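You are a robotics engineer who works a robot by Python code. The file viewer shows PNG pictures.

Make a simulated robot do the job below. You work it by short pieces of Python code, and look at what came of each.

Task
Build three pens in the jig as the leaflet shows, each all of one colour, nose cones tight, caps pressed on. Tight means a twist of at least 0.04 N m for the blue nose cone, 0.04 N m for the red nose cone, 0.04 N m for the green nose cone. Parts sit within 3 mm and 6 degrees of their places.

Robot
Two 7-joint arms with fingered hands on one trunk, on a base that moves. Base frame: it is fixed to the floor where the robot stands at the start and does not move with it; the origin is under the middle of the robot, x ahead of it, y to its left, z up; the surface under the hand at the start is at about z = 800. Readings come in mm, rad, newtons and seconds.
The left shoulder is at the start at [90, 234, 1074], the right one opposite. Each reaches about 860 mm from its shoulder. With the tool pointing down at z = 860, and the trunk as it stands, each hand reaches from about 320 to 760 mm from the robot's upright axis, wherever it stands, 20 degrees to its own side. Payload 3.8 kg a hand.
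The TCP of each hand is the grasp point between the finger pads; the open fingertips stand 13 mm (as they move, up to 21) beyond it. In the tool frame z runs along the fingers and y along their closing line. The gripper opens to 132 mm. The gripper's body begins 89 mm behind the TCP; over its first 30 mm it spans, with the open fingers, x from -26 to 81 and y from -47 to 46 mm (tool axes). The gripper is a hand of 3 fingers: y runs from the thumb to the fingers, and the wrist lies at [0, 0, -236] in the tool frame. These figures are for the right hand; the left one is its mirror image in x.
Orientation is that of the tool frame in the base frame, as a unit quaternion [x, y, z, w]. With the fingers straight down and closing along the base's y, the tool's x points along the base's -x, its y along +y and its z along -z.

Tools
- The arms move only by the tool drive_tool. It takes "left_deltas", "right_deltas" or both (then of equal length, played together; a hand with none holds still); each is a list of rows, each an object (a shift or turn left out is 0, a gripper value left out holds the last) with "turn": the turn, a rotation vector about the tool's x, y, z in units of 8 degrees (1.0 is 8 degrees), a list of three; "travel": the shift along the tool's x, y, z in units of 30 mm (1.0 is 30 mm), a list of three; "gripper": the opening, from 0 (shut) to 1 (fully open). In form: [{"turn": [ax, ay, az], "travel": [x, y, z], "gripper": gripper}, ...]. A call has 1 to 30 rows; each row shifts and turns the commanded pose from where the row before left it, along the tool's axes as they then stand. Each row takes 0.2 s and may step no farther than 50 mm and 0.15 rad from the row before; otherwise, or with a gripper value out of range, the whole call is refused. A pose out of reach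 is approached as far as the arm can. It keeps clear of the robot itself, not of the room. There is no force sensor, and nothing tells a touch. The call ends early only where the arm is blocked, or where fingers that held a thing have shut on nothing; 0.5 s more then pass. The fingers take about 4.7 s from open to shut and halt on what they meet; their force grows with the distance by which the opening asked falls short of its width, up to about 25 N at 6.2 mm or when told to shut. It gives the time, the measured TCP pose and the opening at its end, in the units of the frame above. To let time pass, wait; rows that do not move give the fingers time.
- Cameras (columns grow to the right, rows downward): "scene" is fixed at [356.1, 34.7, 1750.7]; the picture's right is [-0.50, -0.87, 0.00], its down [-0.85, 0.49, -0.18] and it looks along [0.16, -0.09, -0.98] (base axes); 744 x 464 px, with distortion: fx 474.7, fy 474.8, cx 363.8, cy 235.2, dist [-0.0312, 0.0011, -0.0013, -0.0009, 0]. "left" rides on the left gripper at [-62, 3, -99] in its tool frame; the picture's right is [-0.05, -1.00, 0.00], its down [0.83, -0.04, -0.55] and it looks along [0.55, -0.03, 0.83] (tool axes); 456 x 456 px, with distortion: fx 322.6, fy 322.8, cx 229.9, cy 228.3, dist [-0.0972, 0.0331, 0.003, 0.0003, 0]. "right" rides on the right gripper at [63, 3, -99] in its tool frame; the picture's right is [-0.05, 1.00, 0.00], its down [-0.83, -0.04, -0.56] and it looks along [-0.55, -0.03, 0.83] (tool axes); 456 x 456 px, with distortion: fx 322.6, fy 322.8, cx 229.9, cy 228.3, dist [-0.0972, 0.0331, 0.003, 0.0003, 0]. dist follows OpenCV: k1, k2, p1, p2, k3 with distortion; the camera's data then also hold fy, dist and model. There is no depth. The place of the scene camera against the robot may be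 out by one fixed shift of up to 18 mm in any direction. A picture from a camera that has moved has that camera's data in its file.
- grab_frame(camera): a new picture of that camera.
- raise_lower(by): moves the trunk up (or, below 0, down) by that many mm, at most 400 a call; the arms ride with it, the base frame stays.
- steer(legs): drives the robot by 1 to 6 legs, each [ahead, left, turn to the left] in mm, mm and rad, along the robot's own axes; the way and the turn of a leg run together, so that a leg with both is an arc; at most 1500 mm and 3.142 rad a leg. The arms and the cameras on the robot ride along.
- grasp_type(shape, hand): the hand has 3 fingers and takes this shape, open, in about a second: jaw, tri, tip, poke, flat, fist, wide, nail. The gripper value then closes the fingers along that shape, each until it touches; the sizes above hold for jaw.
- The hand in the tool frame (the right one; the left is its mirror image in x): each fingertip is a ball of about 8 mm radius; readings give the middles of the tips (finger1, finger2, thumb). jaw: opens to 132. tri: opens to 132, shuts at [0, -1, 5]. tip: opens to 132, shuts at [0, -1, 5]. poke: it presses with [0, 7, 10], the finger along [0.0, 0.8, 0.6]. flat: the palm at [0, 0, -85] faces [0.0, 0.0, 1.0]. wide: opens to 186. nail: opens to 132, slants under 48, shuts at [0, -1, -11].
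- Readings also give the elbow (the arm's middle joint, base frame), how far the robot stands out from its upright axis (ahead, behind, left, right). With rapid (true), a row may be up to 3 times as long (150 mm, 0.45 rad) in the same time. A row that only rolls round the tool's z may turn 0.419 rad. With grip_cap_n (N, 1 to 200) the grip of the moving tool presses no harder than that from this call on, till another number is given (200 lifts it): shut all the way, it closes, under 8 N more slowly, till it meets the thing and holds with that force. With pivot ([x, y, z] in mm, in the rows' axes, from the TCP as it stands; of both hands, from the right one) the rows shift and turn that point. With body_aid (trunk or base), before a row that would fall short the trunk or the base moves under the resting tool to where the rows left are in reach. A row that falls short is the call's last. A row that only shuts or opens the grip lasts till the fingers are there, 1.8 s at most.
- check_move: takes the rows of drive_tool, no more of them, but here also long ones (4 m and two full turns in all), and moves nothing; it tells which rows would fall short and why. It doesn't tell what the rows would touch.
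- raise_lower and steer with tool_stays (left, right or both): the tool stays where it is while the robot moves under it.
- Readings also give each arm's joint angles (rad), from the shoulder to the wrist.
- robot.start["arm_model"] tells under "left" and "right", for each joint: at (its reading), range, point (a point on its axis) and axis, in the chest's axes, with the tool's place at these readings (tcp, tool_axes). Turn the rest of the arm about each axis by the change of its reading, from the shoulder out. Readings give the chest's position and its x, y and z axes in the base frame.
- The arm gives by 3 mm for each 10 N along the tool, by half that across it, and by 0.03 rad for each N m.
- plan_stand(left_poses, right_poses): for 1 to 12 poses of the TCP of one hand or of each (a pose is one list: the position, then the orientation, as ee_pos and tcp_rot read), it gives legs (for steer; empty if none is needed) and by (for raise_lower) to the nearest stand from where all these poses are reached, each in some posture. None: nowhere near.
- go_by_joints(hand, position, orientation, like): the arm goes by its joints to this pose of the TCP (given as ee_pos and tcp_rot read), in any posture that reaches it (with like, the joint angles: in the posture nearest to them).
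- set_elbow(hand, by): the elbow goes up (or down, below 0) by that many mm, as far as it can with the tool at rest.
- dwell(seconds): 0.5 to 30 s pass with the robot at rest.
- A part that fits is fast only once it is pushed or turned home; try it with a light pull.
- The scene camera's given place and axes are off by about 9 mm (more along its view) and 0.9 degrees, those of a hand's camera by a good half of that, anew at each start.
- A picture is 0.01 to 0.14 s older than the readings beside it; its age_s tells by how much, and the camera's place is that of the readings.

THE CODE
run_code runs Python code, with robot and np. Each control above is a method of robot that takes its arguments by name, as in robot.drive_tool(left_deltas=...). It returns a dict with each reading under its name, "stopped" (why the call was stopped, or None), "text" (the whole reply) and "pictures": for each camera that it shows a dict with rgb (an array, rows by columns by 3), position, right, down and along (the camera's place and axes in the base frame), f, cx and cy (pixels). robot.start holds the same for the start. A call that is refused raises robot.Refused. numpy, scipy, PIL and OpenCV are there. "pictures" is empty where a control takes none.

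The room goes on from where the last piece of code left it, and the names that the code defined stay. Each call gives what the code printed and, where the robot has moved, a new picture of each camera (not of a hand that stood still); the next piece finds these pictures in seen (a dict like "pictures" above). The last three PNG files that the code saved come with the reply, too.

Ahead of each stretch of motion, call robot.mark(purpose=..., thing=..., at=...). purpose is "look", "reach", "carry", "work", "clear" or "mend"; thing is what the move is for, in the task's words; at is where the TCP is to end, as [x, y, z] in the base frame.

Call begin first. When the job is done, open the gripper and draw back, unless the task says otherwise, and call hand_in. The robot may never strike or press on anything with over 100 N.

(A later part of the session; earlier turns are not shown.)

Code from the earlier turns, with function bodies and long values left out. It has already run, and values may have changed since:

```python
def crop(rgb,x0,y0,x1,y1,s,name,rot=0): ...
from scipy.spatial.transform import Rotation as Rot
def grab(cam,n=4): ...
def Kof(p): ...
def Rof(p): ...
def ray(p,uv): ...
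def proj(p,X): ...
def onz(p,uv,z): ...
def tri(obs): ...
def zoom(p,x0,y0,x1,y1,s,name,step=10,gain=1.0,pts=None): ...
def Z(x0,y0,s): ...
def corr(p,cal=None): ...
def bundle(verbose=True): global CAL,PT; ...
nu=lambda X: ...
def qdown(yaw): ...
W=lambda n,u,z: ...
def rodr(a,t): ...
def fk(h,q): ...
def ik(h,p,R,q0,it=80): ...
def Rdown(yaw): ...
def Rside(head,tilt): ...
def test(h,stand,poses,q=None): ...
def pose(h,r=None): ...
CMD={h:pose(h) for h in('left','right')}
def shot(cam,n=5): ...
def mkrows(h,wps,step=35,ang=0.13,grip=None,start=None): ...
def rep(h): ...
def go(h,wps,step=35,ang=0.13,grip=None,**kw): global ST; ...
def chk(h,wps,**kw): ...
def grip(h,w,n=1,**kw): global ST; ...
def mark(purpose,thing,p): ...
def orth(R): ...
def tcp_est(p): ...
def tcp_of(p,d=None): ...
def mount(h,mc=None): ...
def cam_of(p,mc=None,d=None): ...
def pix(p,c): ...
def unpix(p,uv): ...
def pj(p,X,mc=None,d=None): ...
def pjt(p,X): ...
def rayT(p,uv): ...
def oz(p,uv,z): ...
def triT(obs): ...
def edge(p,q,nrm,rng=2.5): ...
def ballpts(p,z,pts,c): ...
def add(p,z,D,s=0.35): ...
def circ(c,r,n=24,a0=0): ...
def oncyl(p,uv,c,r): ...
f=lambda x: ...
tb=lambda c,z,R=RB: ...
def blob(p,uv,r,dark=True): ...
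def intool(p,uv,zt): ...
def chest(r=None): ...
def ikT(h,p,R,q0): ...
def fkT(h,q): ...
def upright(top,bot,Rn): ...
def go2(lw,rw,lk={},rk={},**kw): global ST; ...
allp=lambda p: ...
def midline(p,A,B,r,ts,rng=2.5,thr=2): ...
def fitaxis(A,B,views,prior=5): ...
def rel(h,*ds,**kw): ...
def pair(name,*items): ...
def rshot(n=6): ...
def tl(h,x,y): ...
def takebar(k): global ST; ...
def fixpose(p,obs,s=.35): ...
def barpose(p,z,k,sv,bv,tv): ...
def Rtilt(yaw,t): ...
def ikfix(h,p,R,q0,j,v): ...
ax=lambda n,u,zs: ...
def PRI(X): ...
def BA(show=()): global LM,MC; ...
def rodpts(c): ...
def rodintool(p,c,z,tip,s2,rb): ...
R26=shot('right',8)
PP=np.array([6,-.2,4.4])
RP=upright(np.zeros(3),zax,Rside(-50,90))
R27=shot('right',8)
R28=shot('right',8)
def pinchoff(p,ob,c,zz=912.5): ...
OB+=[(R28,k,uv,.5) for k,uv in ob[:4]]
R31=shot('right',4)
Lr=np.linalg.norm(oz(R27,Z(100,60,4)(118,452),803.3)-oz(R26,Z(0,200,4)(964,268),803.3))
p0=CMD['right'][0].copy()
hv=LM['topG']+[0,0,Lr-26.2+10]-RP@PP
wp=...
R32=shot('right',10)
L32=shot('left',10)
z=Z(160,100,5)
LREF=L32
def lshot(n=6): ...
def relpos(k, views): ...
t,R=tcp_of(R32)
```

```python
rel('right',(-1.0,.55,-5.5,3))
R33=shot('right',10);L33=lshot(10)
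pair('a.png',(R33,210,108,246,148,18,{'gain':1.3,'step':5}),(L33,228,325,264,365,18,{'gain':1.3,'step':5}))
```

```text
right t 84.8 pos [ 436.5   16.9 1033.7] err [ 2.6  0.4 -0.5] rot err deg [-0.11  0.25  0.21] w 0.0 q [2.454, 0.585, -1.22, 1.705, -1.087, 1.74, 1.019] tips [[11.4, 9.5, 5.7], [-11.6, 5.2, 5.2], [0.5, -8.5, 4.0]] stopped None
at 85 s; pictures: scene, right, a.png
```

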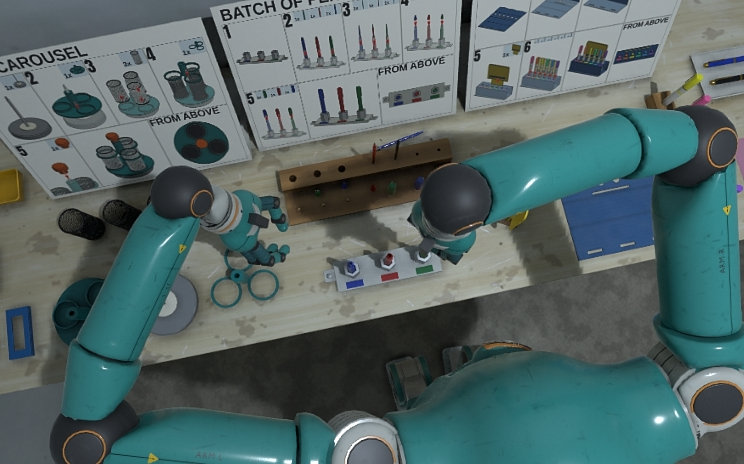

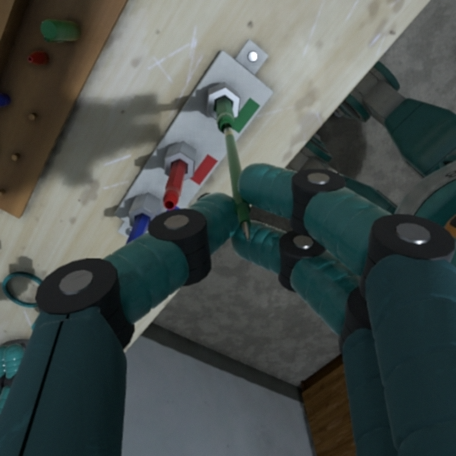

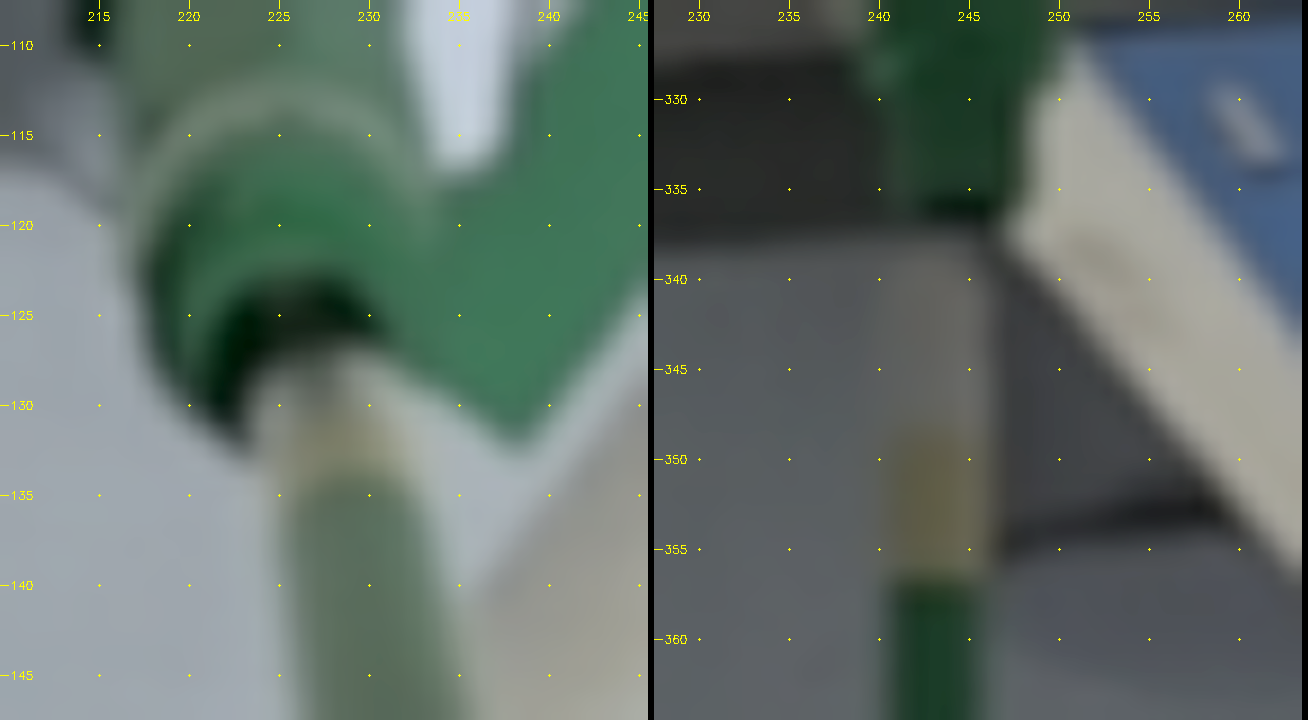

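```python
d=relpos('topG',[(R33,(226.0,126.8),(227.7,129.9)),(L33,(244.3,336.0),(243.3,339.0))])
rel('right',(-d[0]*.75,-d[1]*.75,-(d[2]-1.5),2))
R34=shot('right',10);L34=lshot(10)
pair('a.png',(R34,210,108,246,148,18,{'gain':1.3,'step':5}),(L34,228,325,264,365,18,{'gain':1.3,'step':5}))
```

```text
rel [-1.24  0.34  3.23] [array([-0.3, -0.3]), array([-0.2,  0.1])]
right t 85.5 pos [ 437.8   16.7 1032.1] err [ 3.   0.4 -0.4] rot err deg [-0.11  0.25  0.21] w 0.0 q [2.452, 0.585, -1.222, 1.703, -1.089, 1.738, 1.018] tips [[11.4, 9.5, 5.7], [-11.6, 5.2, 5.2], [0.5, -8.5, 4.0]] stopped None
at 85 s; pictures: scene, a.png
```

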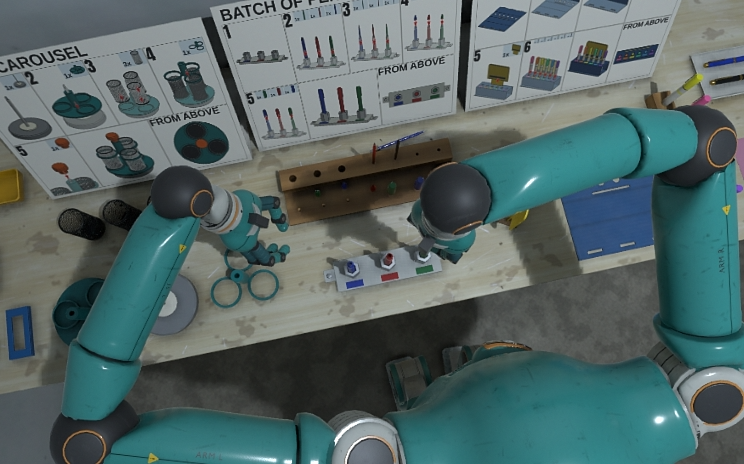

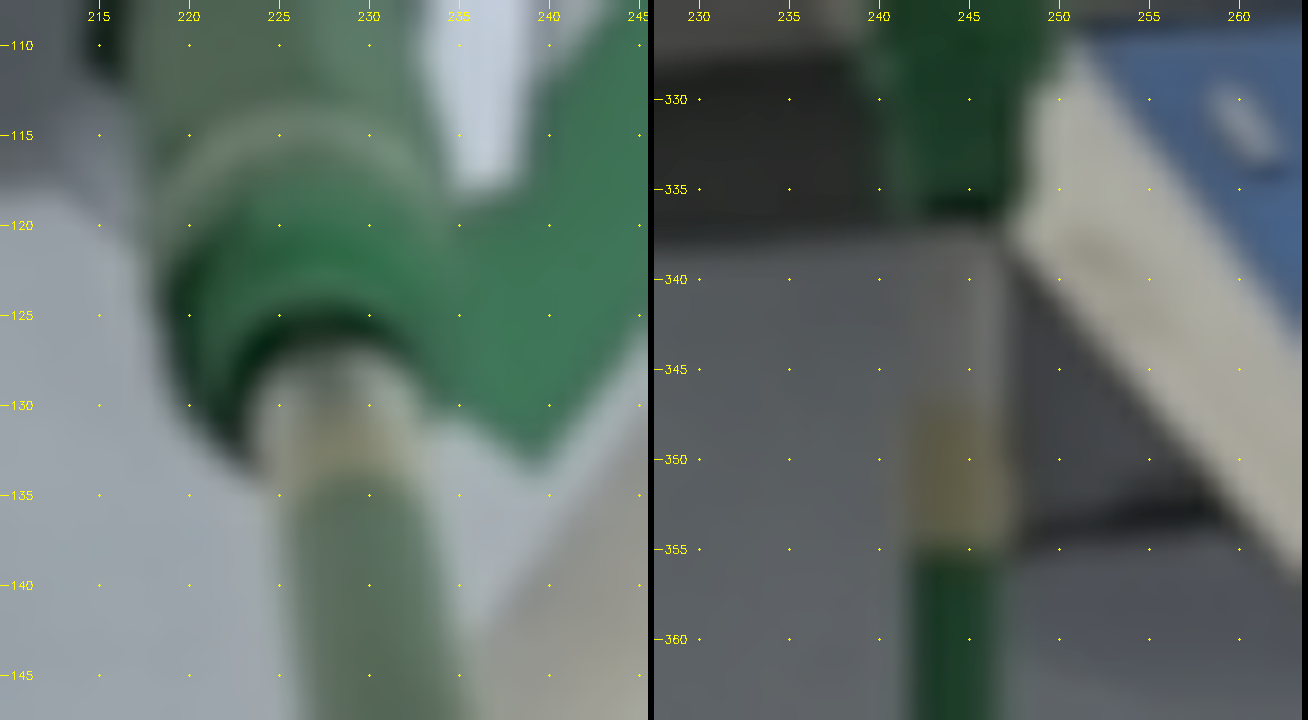

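```python
rel('right',(0.1,-.15,-6,3))
R35=shot('right',6);L35=lshot(6)
pair('a.png',(R35,205,105,265,250,6,{'gain':1.3}),(L35,228,325,264,365,18,{'gain':1.3,'step':5}))
```

```text
right t 86.3 pos [ 437.9   17.  1026.9] err [3.  0.9 0.4] rot err deg [-0.11  0.25  0.21] w 0.0 q [2.442, 0.585, -1.227, 1.717, -1.1, 1.728, 1.023] tips [[11.4, 9.5, 5.7], [-11.6, 5.2, 5.2], [0.5, -8.5, 4.0]] stopped None
at 86 s; pictures: scene, right, a.png
```

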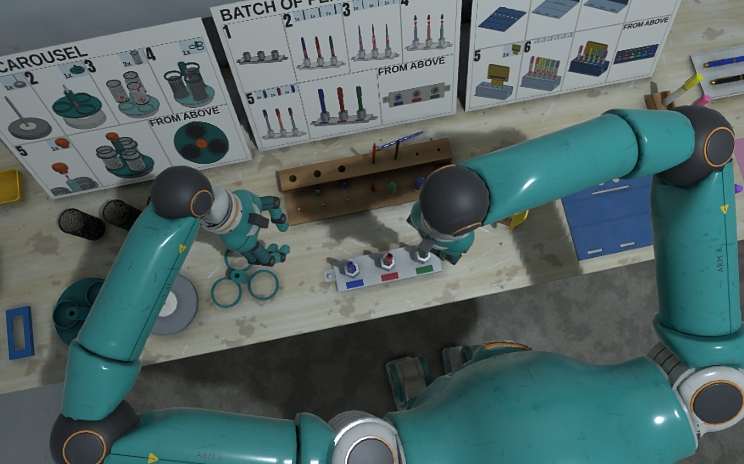

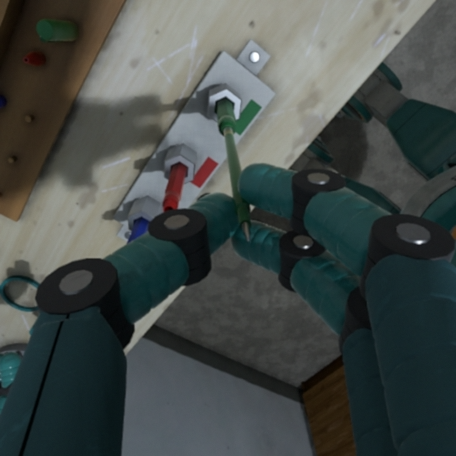

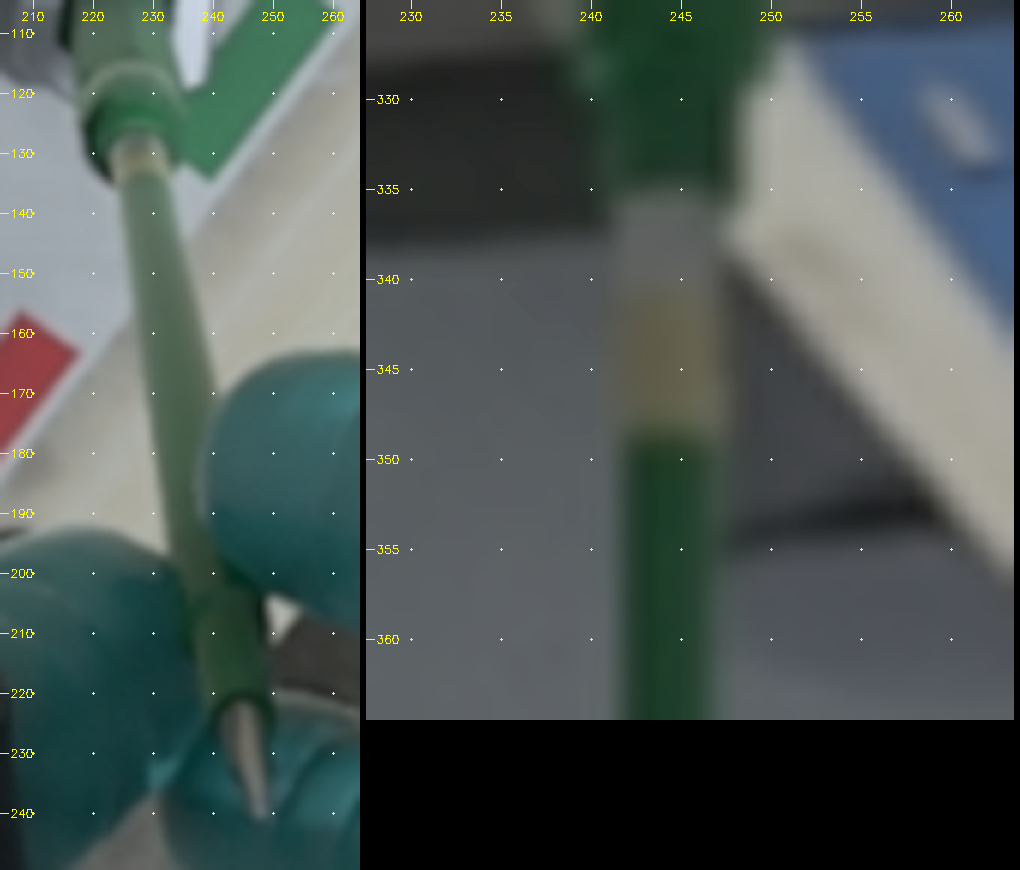

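```python
rel('right',(0,0,-10,2),(0.3,.3,-70,8),(0,0,-9,2))
R36=shot('right',4);L36=lshot(4)
pair('a.png',(R36,190,120,290,260,6,{'gain':1.5}),(L36,210,305,280,385,10,{'gain':1.5}))
```

```text
right t 88.9 pos [438.2  15.2 937. ] err [ 3.  -1.2 -0.5] rot err deg [-0.14  0.14  0.21] w 0.0 q [2.327, 0.567, -1.337, 1.838, -1.234, 1.58, 1.075] tips [[11.4, 9.5, 5.7], [-11.6, 5.2, 5.2], [0.5, -8.5, 4.0]] stopped None
at 89 s; pictures: scene, right, a.png
```

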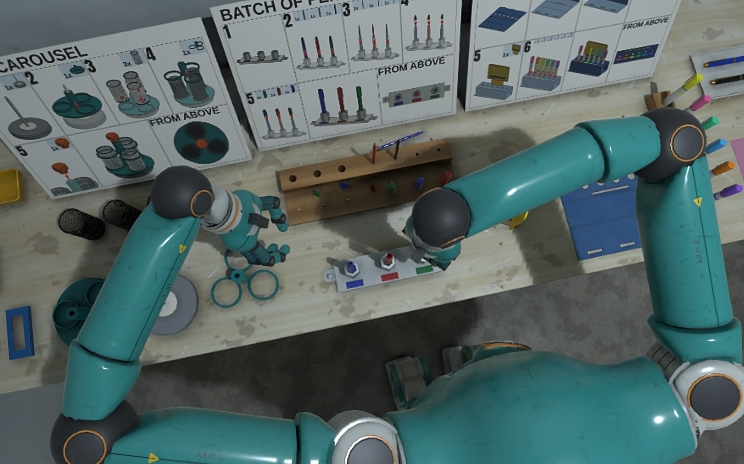

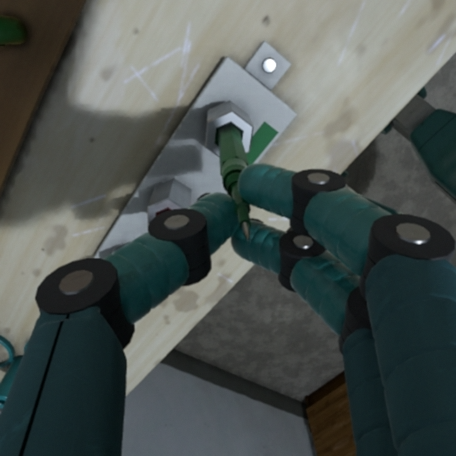

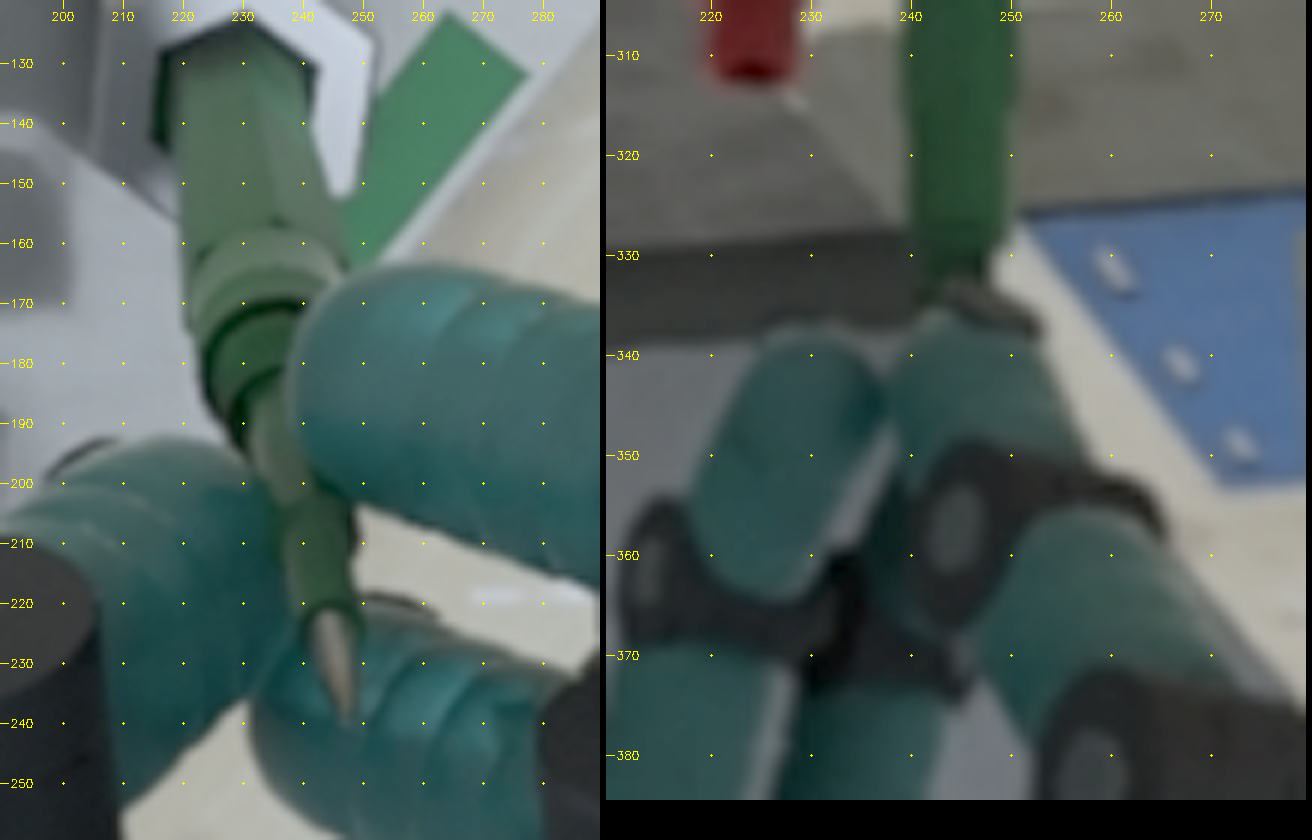

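```python
mark('clear','green refill',CMD['right'][0]+[0,0,35])
rel('right',(0,0,0,4),(0,0,35,3),grip=15)
R37=shot('right',4);L37=lshot(6)
g=np.array([*LM['refR'][:2],912.5])-RP@PP-[1.0,.2,-.4]
mark('reach','red refill',g)
go('right',[(g+[-15,-4,52],RP,{'step':28}),(g+[0,0,38],RP,{'n':2}),(g,RP,{'n':4})])
R38=shot('right',8)
pair('a.png',(R37,190,90,290,230,5,{'gain':1.5}),(L37,210,305,280,385,9,{'gain':1.5}))
zoom(R38,170,50,320,270,5,'b.png',gain=1.5,pts=pj(R38,np.vstack([rodpts(c) for c in 'RK'])))
```

```text
right t 91.6 pos [436.2  17.4 972. ] err [ 1.   1.  -0.5] rot err deg [-0.11  0.25  0.21] w 13.2 q [2.375, 0.578, -1.292, 1.801, -1.175, 1.634, 1.058] tips [[12.3, 14.6, 6.5], [-12.2, 14.6, 4.8], [0.2, -16.2, 5.3]] stopped None
right t 94.6 pos [641.3  70.6 917. ] err [ 3.7  0.4 -0.1] rot err deg [-0.11  0.25  0.21] w 13.2 q [2.288, 0.175, -1.417, 0.682, -1.372, 1.681, 0.295] tips [[12.3, 14.6, 6.5], [-12.2, 14.6, 4.8], [0.2, -16.2, 5.3]] stopped None
at 95 s; pictures: scene, right, a.png, b.png
```

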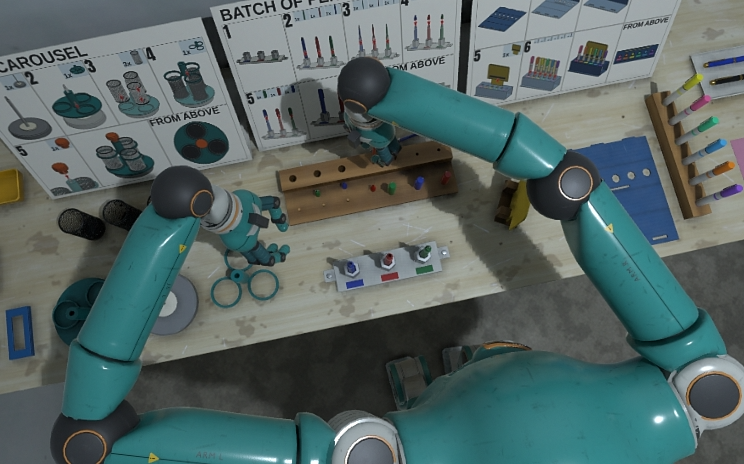

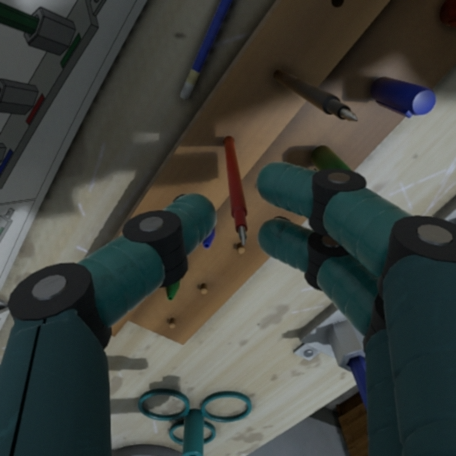

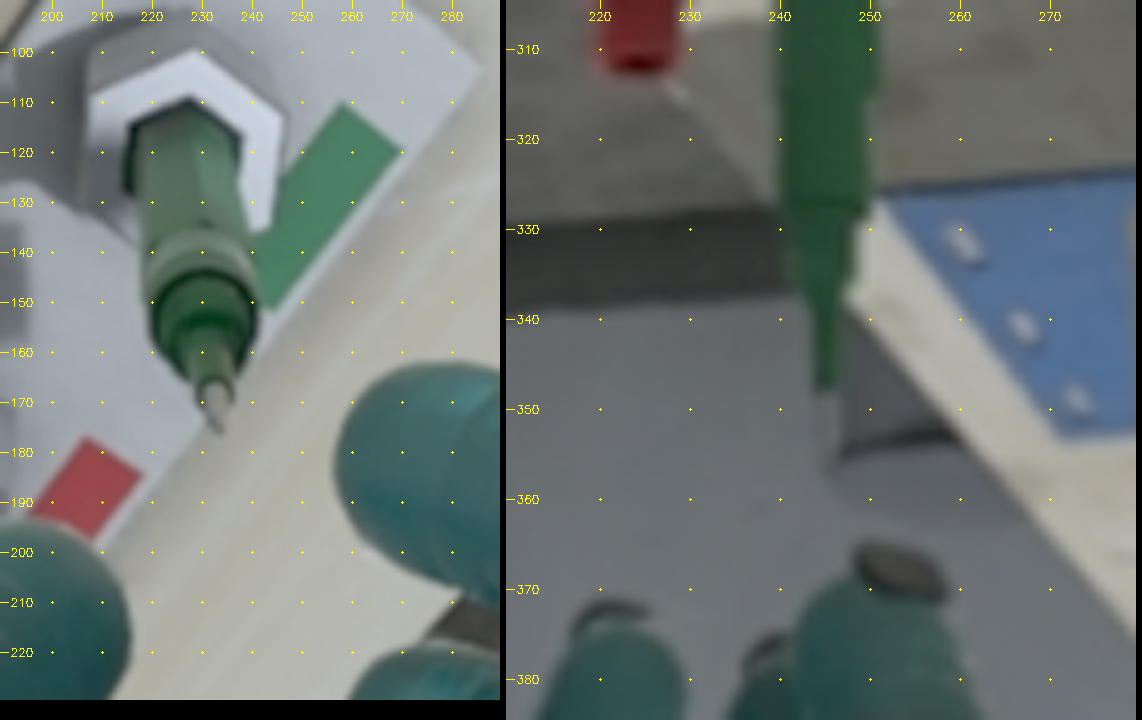

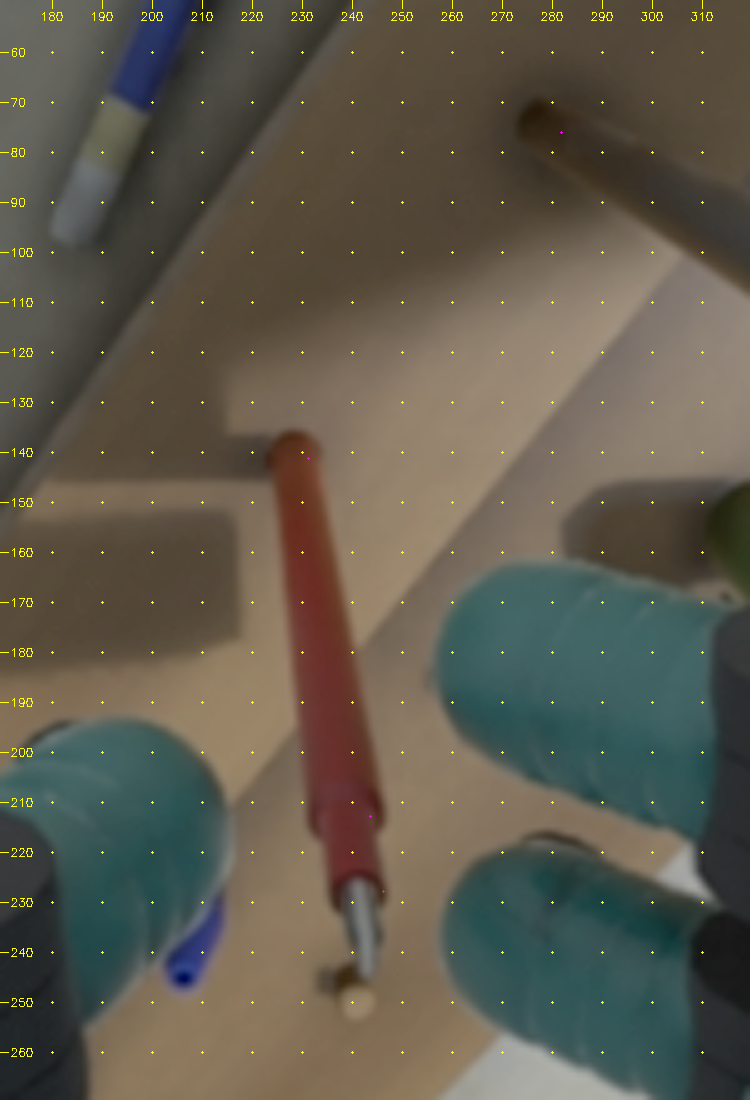

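```python
z=Z(170,50,5)
ob=[('refR',z(369,979)),('s2R',z(346,815)),('rbR',z(294,456)),('rbK',z(543,125)),('conB',z(184,977)),('peg3',z(358,1002))]
d=pinchoff(R38,ob,'R');print(d);OB+=[(R38,k,uv,.5) for k,uv in ob]
rel('right',(d[0],d[1],0,1))
R39=shot('right',8)
pair('a.png',(R28,210,120,280,260,6),(R39,210,120,280,260,6))
```

```text
pose fix [-1.54 -0.71 -0.58] res px 0.66
rod in tool [ 4.84 -0.06  4.36] pinch z 911.3 err [ 1.9 -0.6 -1.6]
[-0.85608766  0.79664949 -0.        ]
right t 95.2 pos [640.7  71.9 915.6] err [ 4.   0.9 -1.5] rot err deg [-0.11  0.25  0.21] w 13.2 q [2.29, 0.175, -1.415, 0.686, -1.372, 1.681, 0.298] tips [[12.3, 14.6, 6.5], [-12.2, 14.6, 4.8], [0.2, -16.2, 5.3]] stopped None
at 95 s; pictures: scene, a.png
```

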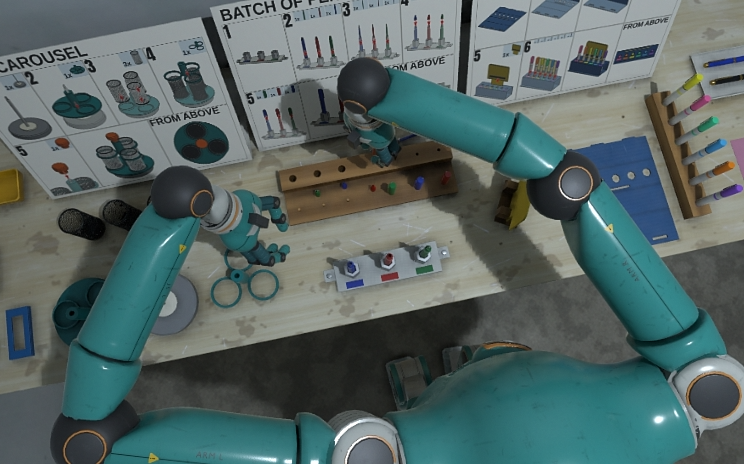

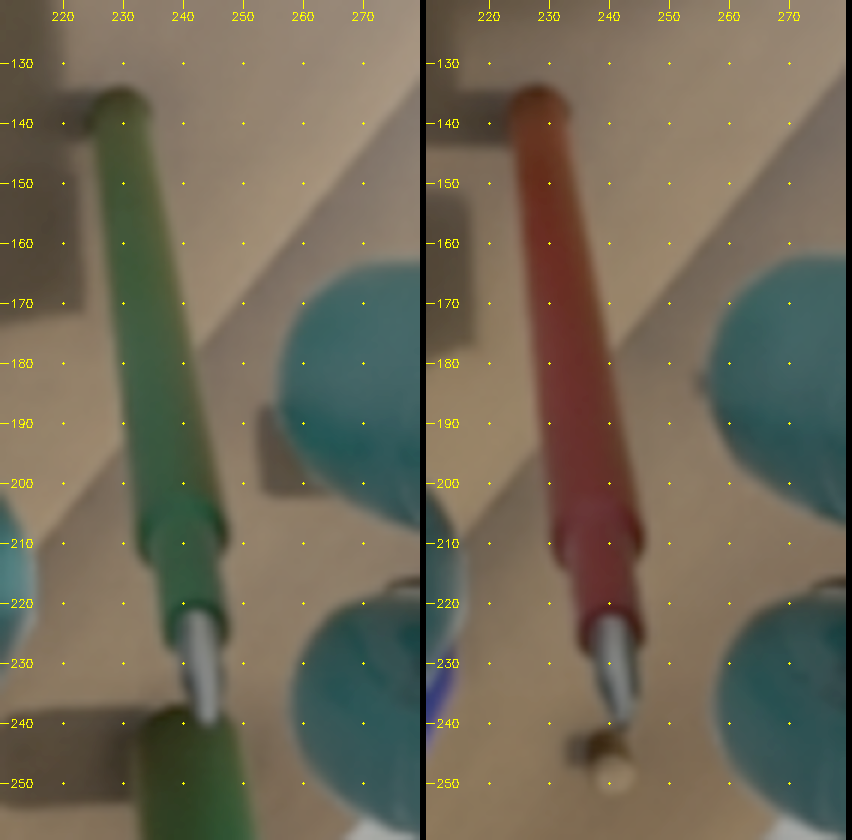

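```python
grip('right',0,1,grip_cap_n=1.5)
R40=shot('right',3)
mark('carry','red refill',(436,86,937))
rel('right',(0,0,10,2))
R41=shot('right',4)
pair('a.png',(R31,210,110,280,260,6),(R40,210,110,280,260,6),(R41,210,110,280,260,6))
```

```text
right t 96.3 pos [640.8  71.8 915.8] err [ 4.   0.8 -1.3] rot err deg [-0.11  0.25  0.21] w 0.0 q [2.29, 0.175, -1.415, 0.686, -1.372, 1.681, 0.298] tips [[12.7, 7.7, 6.1], [-12.0, 6.2, 3.7], [-0.1, -7.8, 3.3]] stopped None
right t 97.0 pos [638.9  71.6 927.2] err [2.2 0.6 0.1] rot err deg [-0.11  0.25  0.05] w 0.0 q [2.306, 0.169, -1.41, 0.667, -1.365, 1.696, 0.291] tips [[12.7, 7.7, 6.1], [-12.0, 6.2, 3.7], [-0.1, -7.8, 3.3]] stopped None
at 97 s; pictures: scene, right, a.png
```

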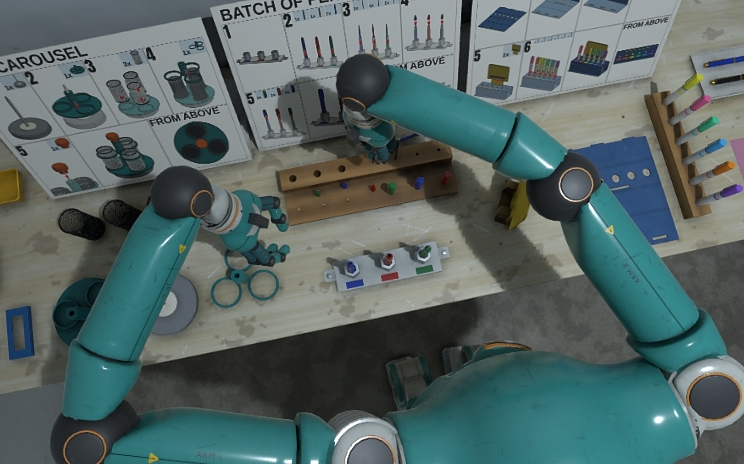

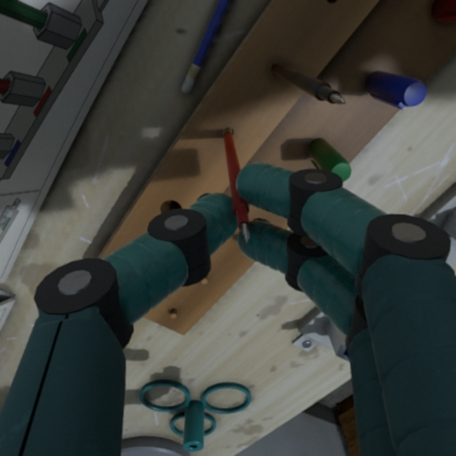

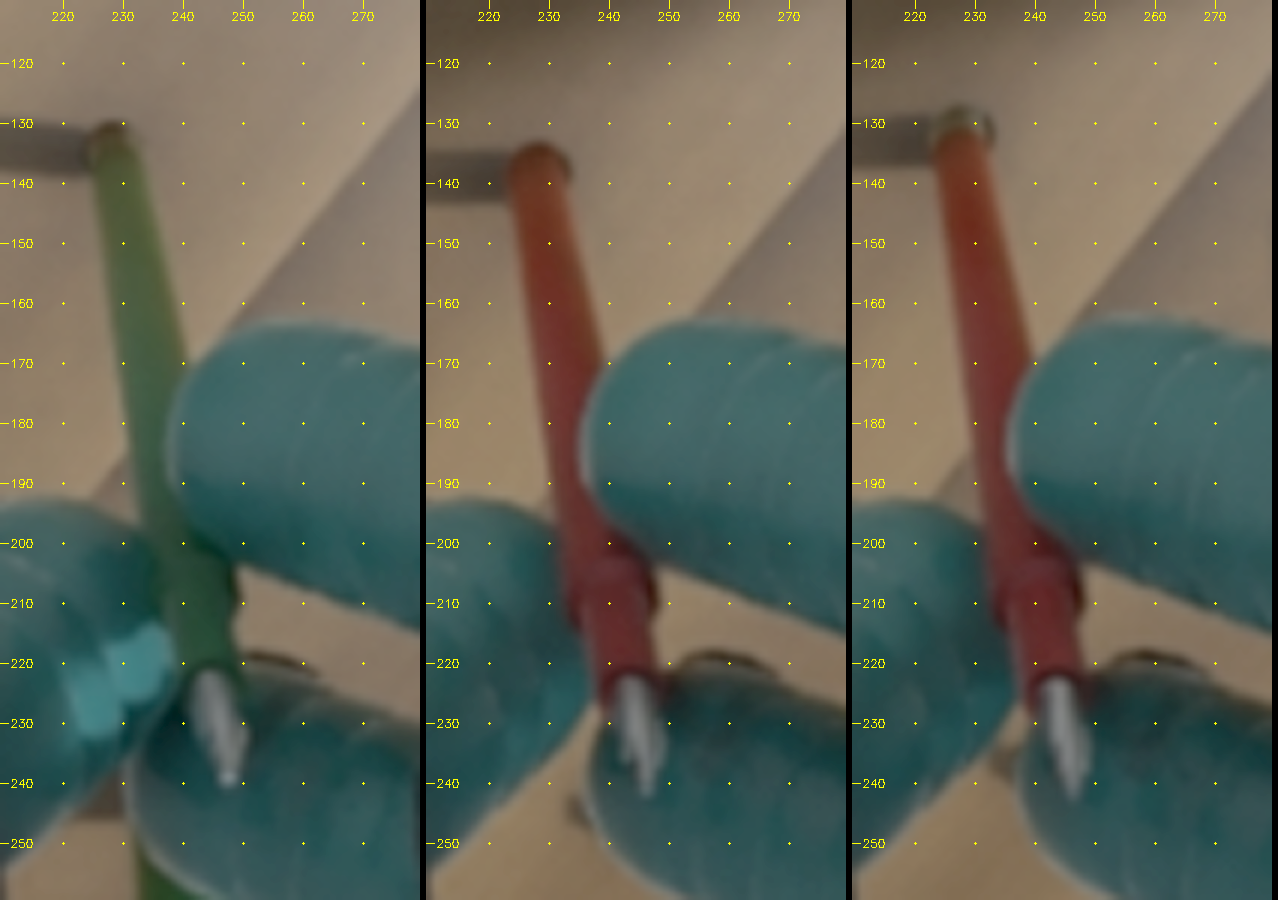

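```python
p0=CMD['right'][0].copy();hv=LM['topR']+[0,0,Lr-26.8+8]-RP@PP
wp=[(p0+[0,0,18],None,{'n':3}),(p0+[-2,0,50],None,{'n':3}),(p0+[-22,2,75],None,{'n':2}),(hv+[40,-3,4],None,{'step':22}),(hv+[10,-1,3],None,{'n':2}),(hv,None,{'n':2})]
chk('right',wp);go('right',wp)
R42=shot('right',10);L42=lshot(10)
pair('a.png',(R42,210,108,246,148,18,{'gain':1.3,'step':5}),(L42,208,300,244,340,18,{'gain':1.3,'step':5}))
```

```text
19 every row is in reach
right fingertips at the last pose, as now bent (base frame): [[440.0, -74.0, 1032.0], [432.0, -51.0, 1033.0], [450.0, -57.0, 1032.0]]
right t 101.4 pos [ 438.8   86.1 1037.4] err [3.1 0.6 0.5] rot err deg [-0.11  0.25  0.21] w 0.0 q [2.513, 0.377, -1.244, 1.442, -1.11, 1.749, 0.97] tips [[12.7, 7.7, 6.1], [-12.0, 6.2, 3.7], [-0.1, -7.8, 3.3]] stopped None
at 101 s; pictures: scene, right, a.png
```

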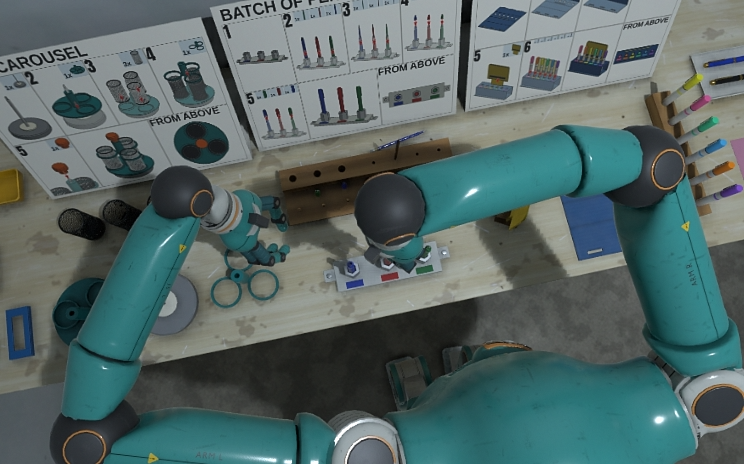

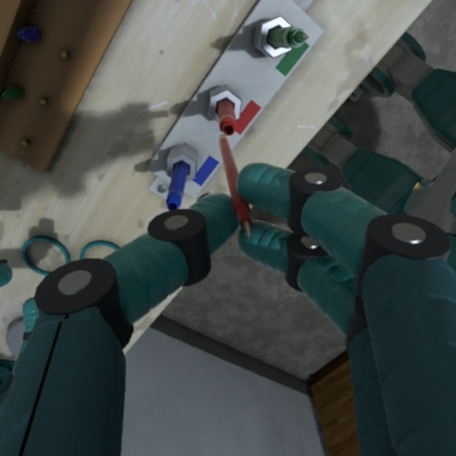

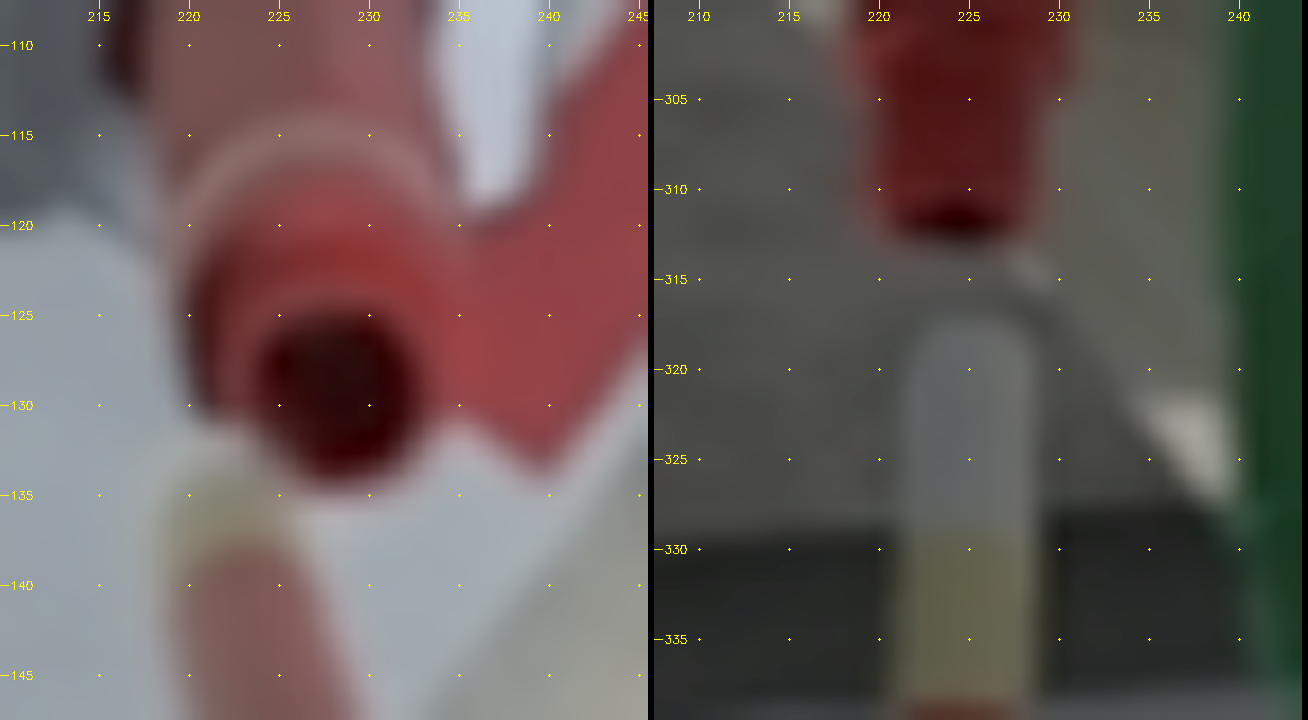

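```python
mo=blob(R42,(228.3,129.6),6.3);print(mo)
fixpose(R42,[('topR',mo)]);t,R=tcp_of(R42)
d=relpos('topR',[(R42,mo,(221.3,134.4)),(L42,(224.3,311.7),(225.2,317.9))])
def tipfind(p,guess,r=6):
    g=p['rgb'].astype(float);w=g.min(2);x,y=np.round(guess).astype(int);sub=w[y-r:y+r+1,x-r:x+r+1];print(sub.astype(int))
pair('b.png',(R42,230,215,266,255,14,{'gain':1.5,'step':5}))
tp=t+R@intool(R42,(248.6,239.5),-22.2)-LM['topR'];print('tip',tp.round(1))
def straighten(h,t,E,T,goal,n=3):
    a=(T-E)/np.linalg.norm(T-E);Q=Rot.from_rotvec(np.cross(a,[0,0,1.])).as_matrix();tn=goal+Q@(t-E)
    print('lean',np.degrees(np.arccos(a[2])).round(2),'shift',(tn-t).round(1))
    return [(CMD[h][0]+tn-t,Q@CMD[h][1],{'n':n})]
go('right',straighten('right',t,LM['topR']+d,LM['topR']+tp,LM['topR']+[0,0,3]))
R43=shot('right',10);L43=lshot(10)
pair('a.png',(R43,205,112,241,152,18,{'gain':1.3,'step':5}),(L43,208,300,244,340,18,{'gain':1.3,'step':5}))
```

```text
[228.14364669 129.32523122]
pose fix [-0.45 -1.1  -0.11] res px 0.17
rel [2.68 4.05 7.3 ] [array([0.3, 0.3]), array([ 0.3, -0.1])]
tip [  1.4  -2.1 137.5]
lean 2.78 shift [-1.6  1.  -4.4]
right t 102.3 pos [ 438.3   87.7 1031. ] err [ 4.2  1.1 -1.6] rot err deg [0.04 0.28 0.23] w 0.0 q [2.519, 0.34, -1.262, 1.398, -1.101, 1.78, 0.958] tips [[12.7, 7.7, 6.1], [-12.0, 6.2, 3.7], [-0.1, -7.8, 3.3]] stopped None
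at 102 s; pictures: scene, right, b.png, a.png
```

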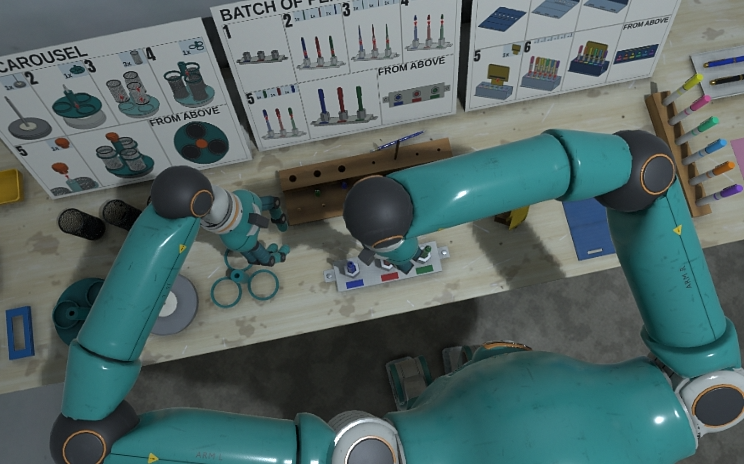

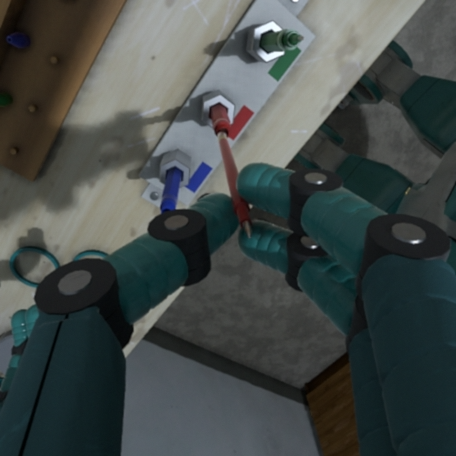

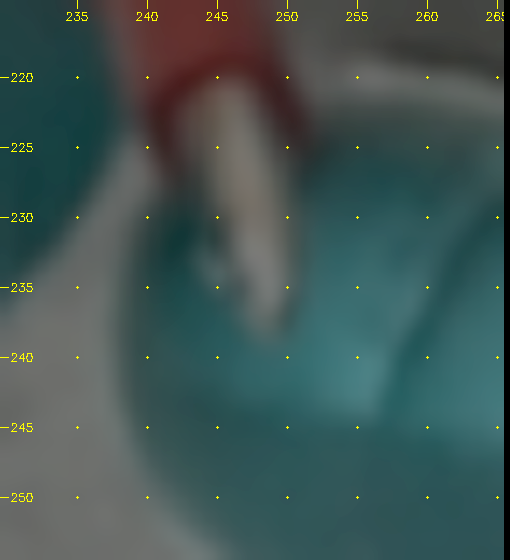

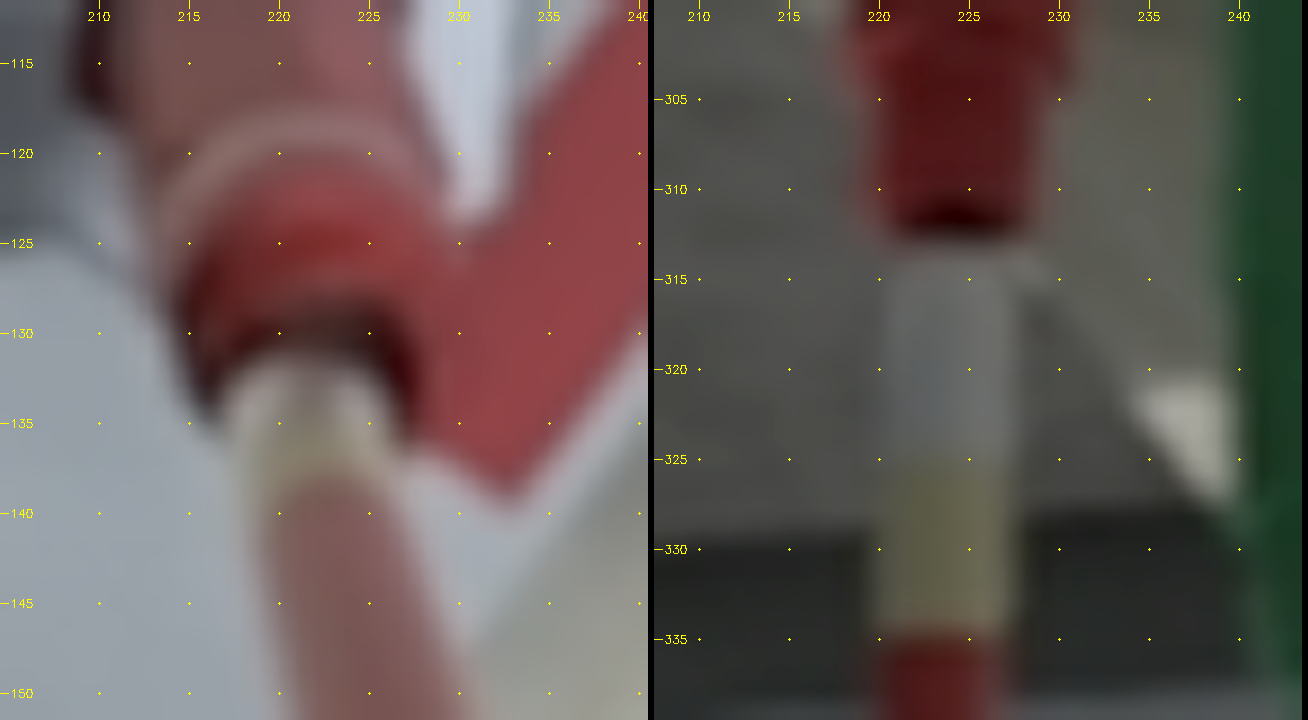

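```python
d=relpos('topR',[(R43,(223.0,132.2),(221.4,134.4)),(L43,(224.3,311.7),(224.0,313.8))])
rel('right',(-d[0]*.9,-d[1]*.9,-(d[2]-1.5),1))
R44=shot('right',10);L44=lshot(10)
pair('a.png',(R44,205,112,241,152,18,{'gain':1.3,'step':5}),(L44,208,300,244,340,18,{'gain':1.3,'step':5}))
```

```text
rel [0.38 1.41 2.47] [array([0.1, 0.1]), array([ 0.1, -0. ])]
right t 102.8 pos [ 436.4   85.5 1030.8] err [ 2.6  0.2 -0.8] rot err deg [0.   0.17 0.23] w 0.0 q [2.517, 0.346, -1.262, 1.41, -1.101, 1.777, 0.963] tips [[12.7, 7.7, 6.1], [-12.0, 6.2, 3.7], [-0.1, -7.8, 3.3]] stopped None
at 103 s; pictures: scene, a.png
```

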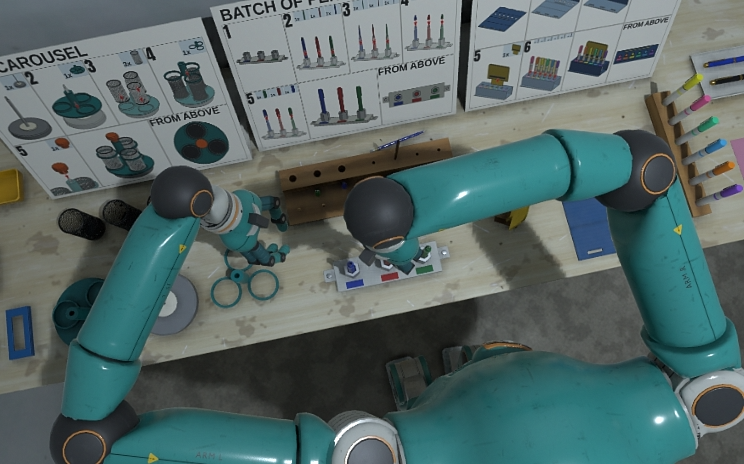

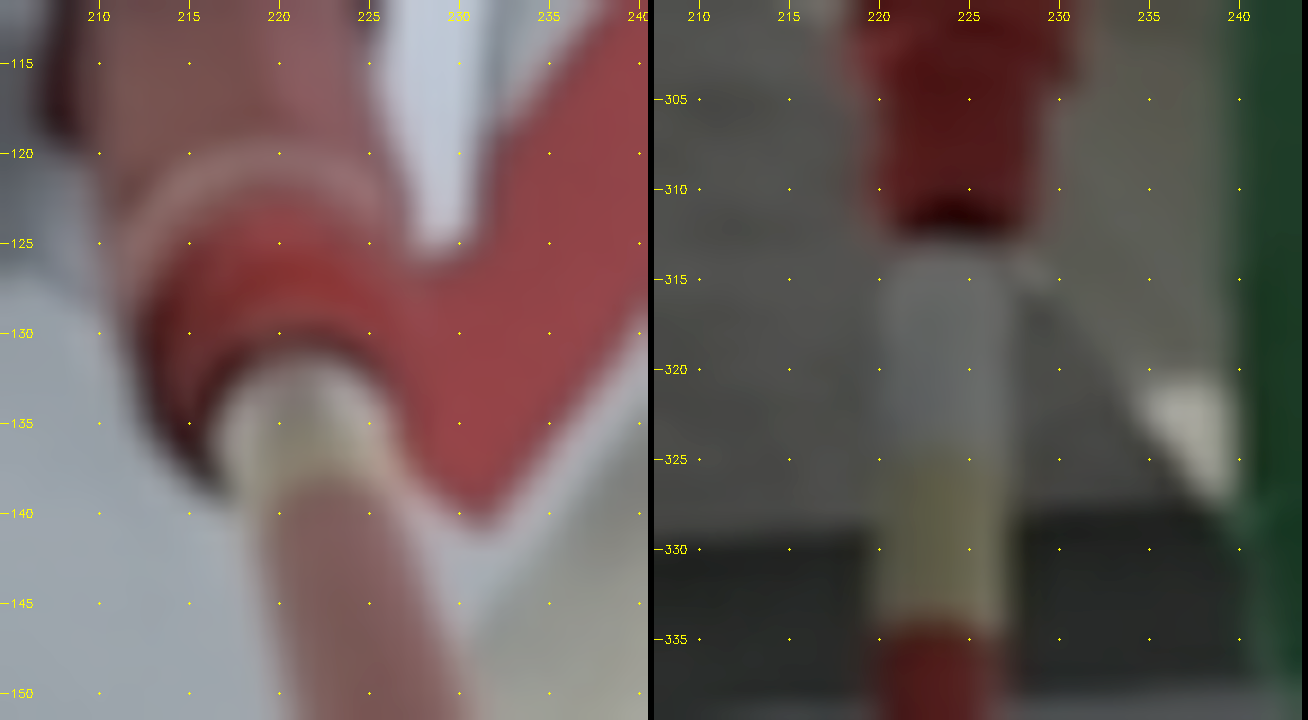

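```python
rel('right',(0.35,0,-.8,1),(0,0,-5.5,3))
R45=shot('right',6);L45=lshot(6)
pair('a.png',(R45,205,105,265,250,6,{'gain':1.3}),(L45,208,300,244,340,18,{'gain':1.3,'step':5}))
```

```text
right t 103.9 pos [ 435.4   85.2 1025.3] err [ 1.3 -0.1  0. ] rot err deg [-0.11  0.2   0.23] w 0.0 q [2.506, 0.346, -1.267, 1.424, -1.108, 1.766, 0.97] tips [[12.7, 7.7, 6.1], [-12.0, 6.2, 3.7], [-0.1, -7.8, 3.3]] stopped None
at 104 s; pictures: scene, right, a.png
```

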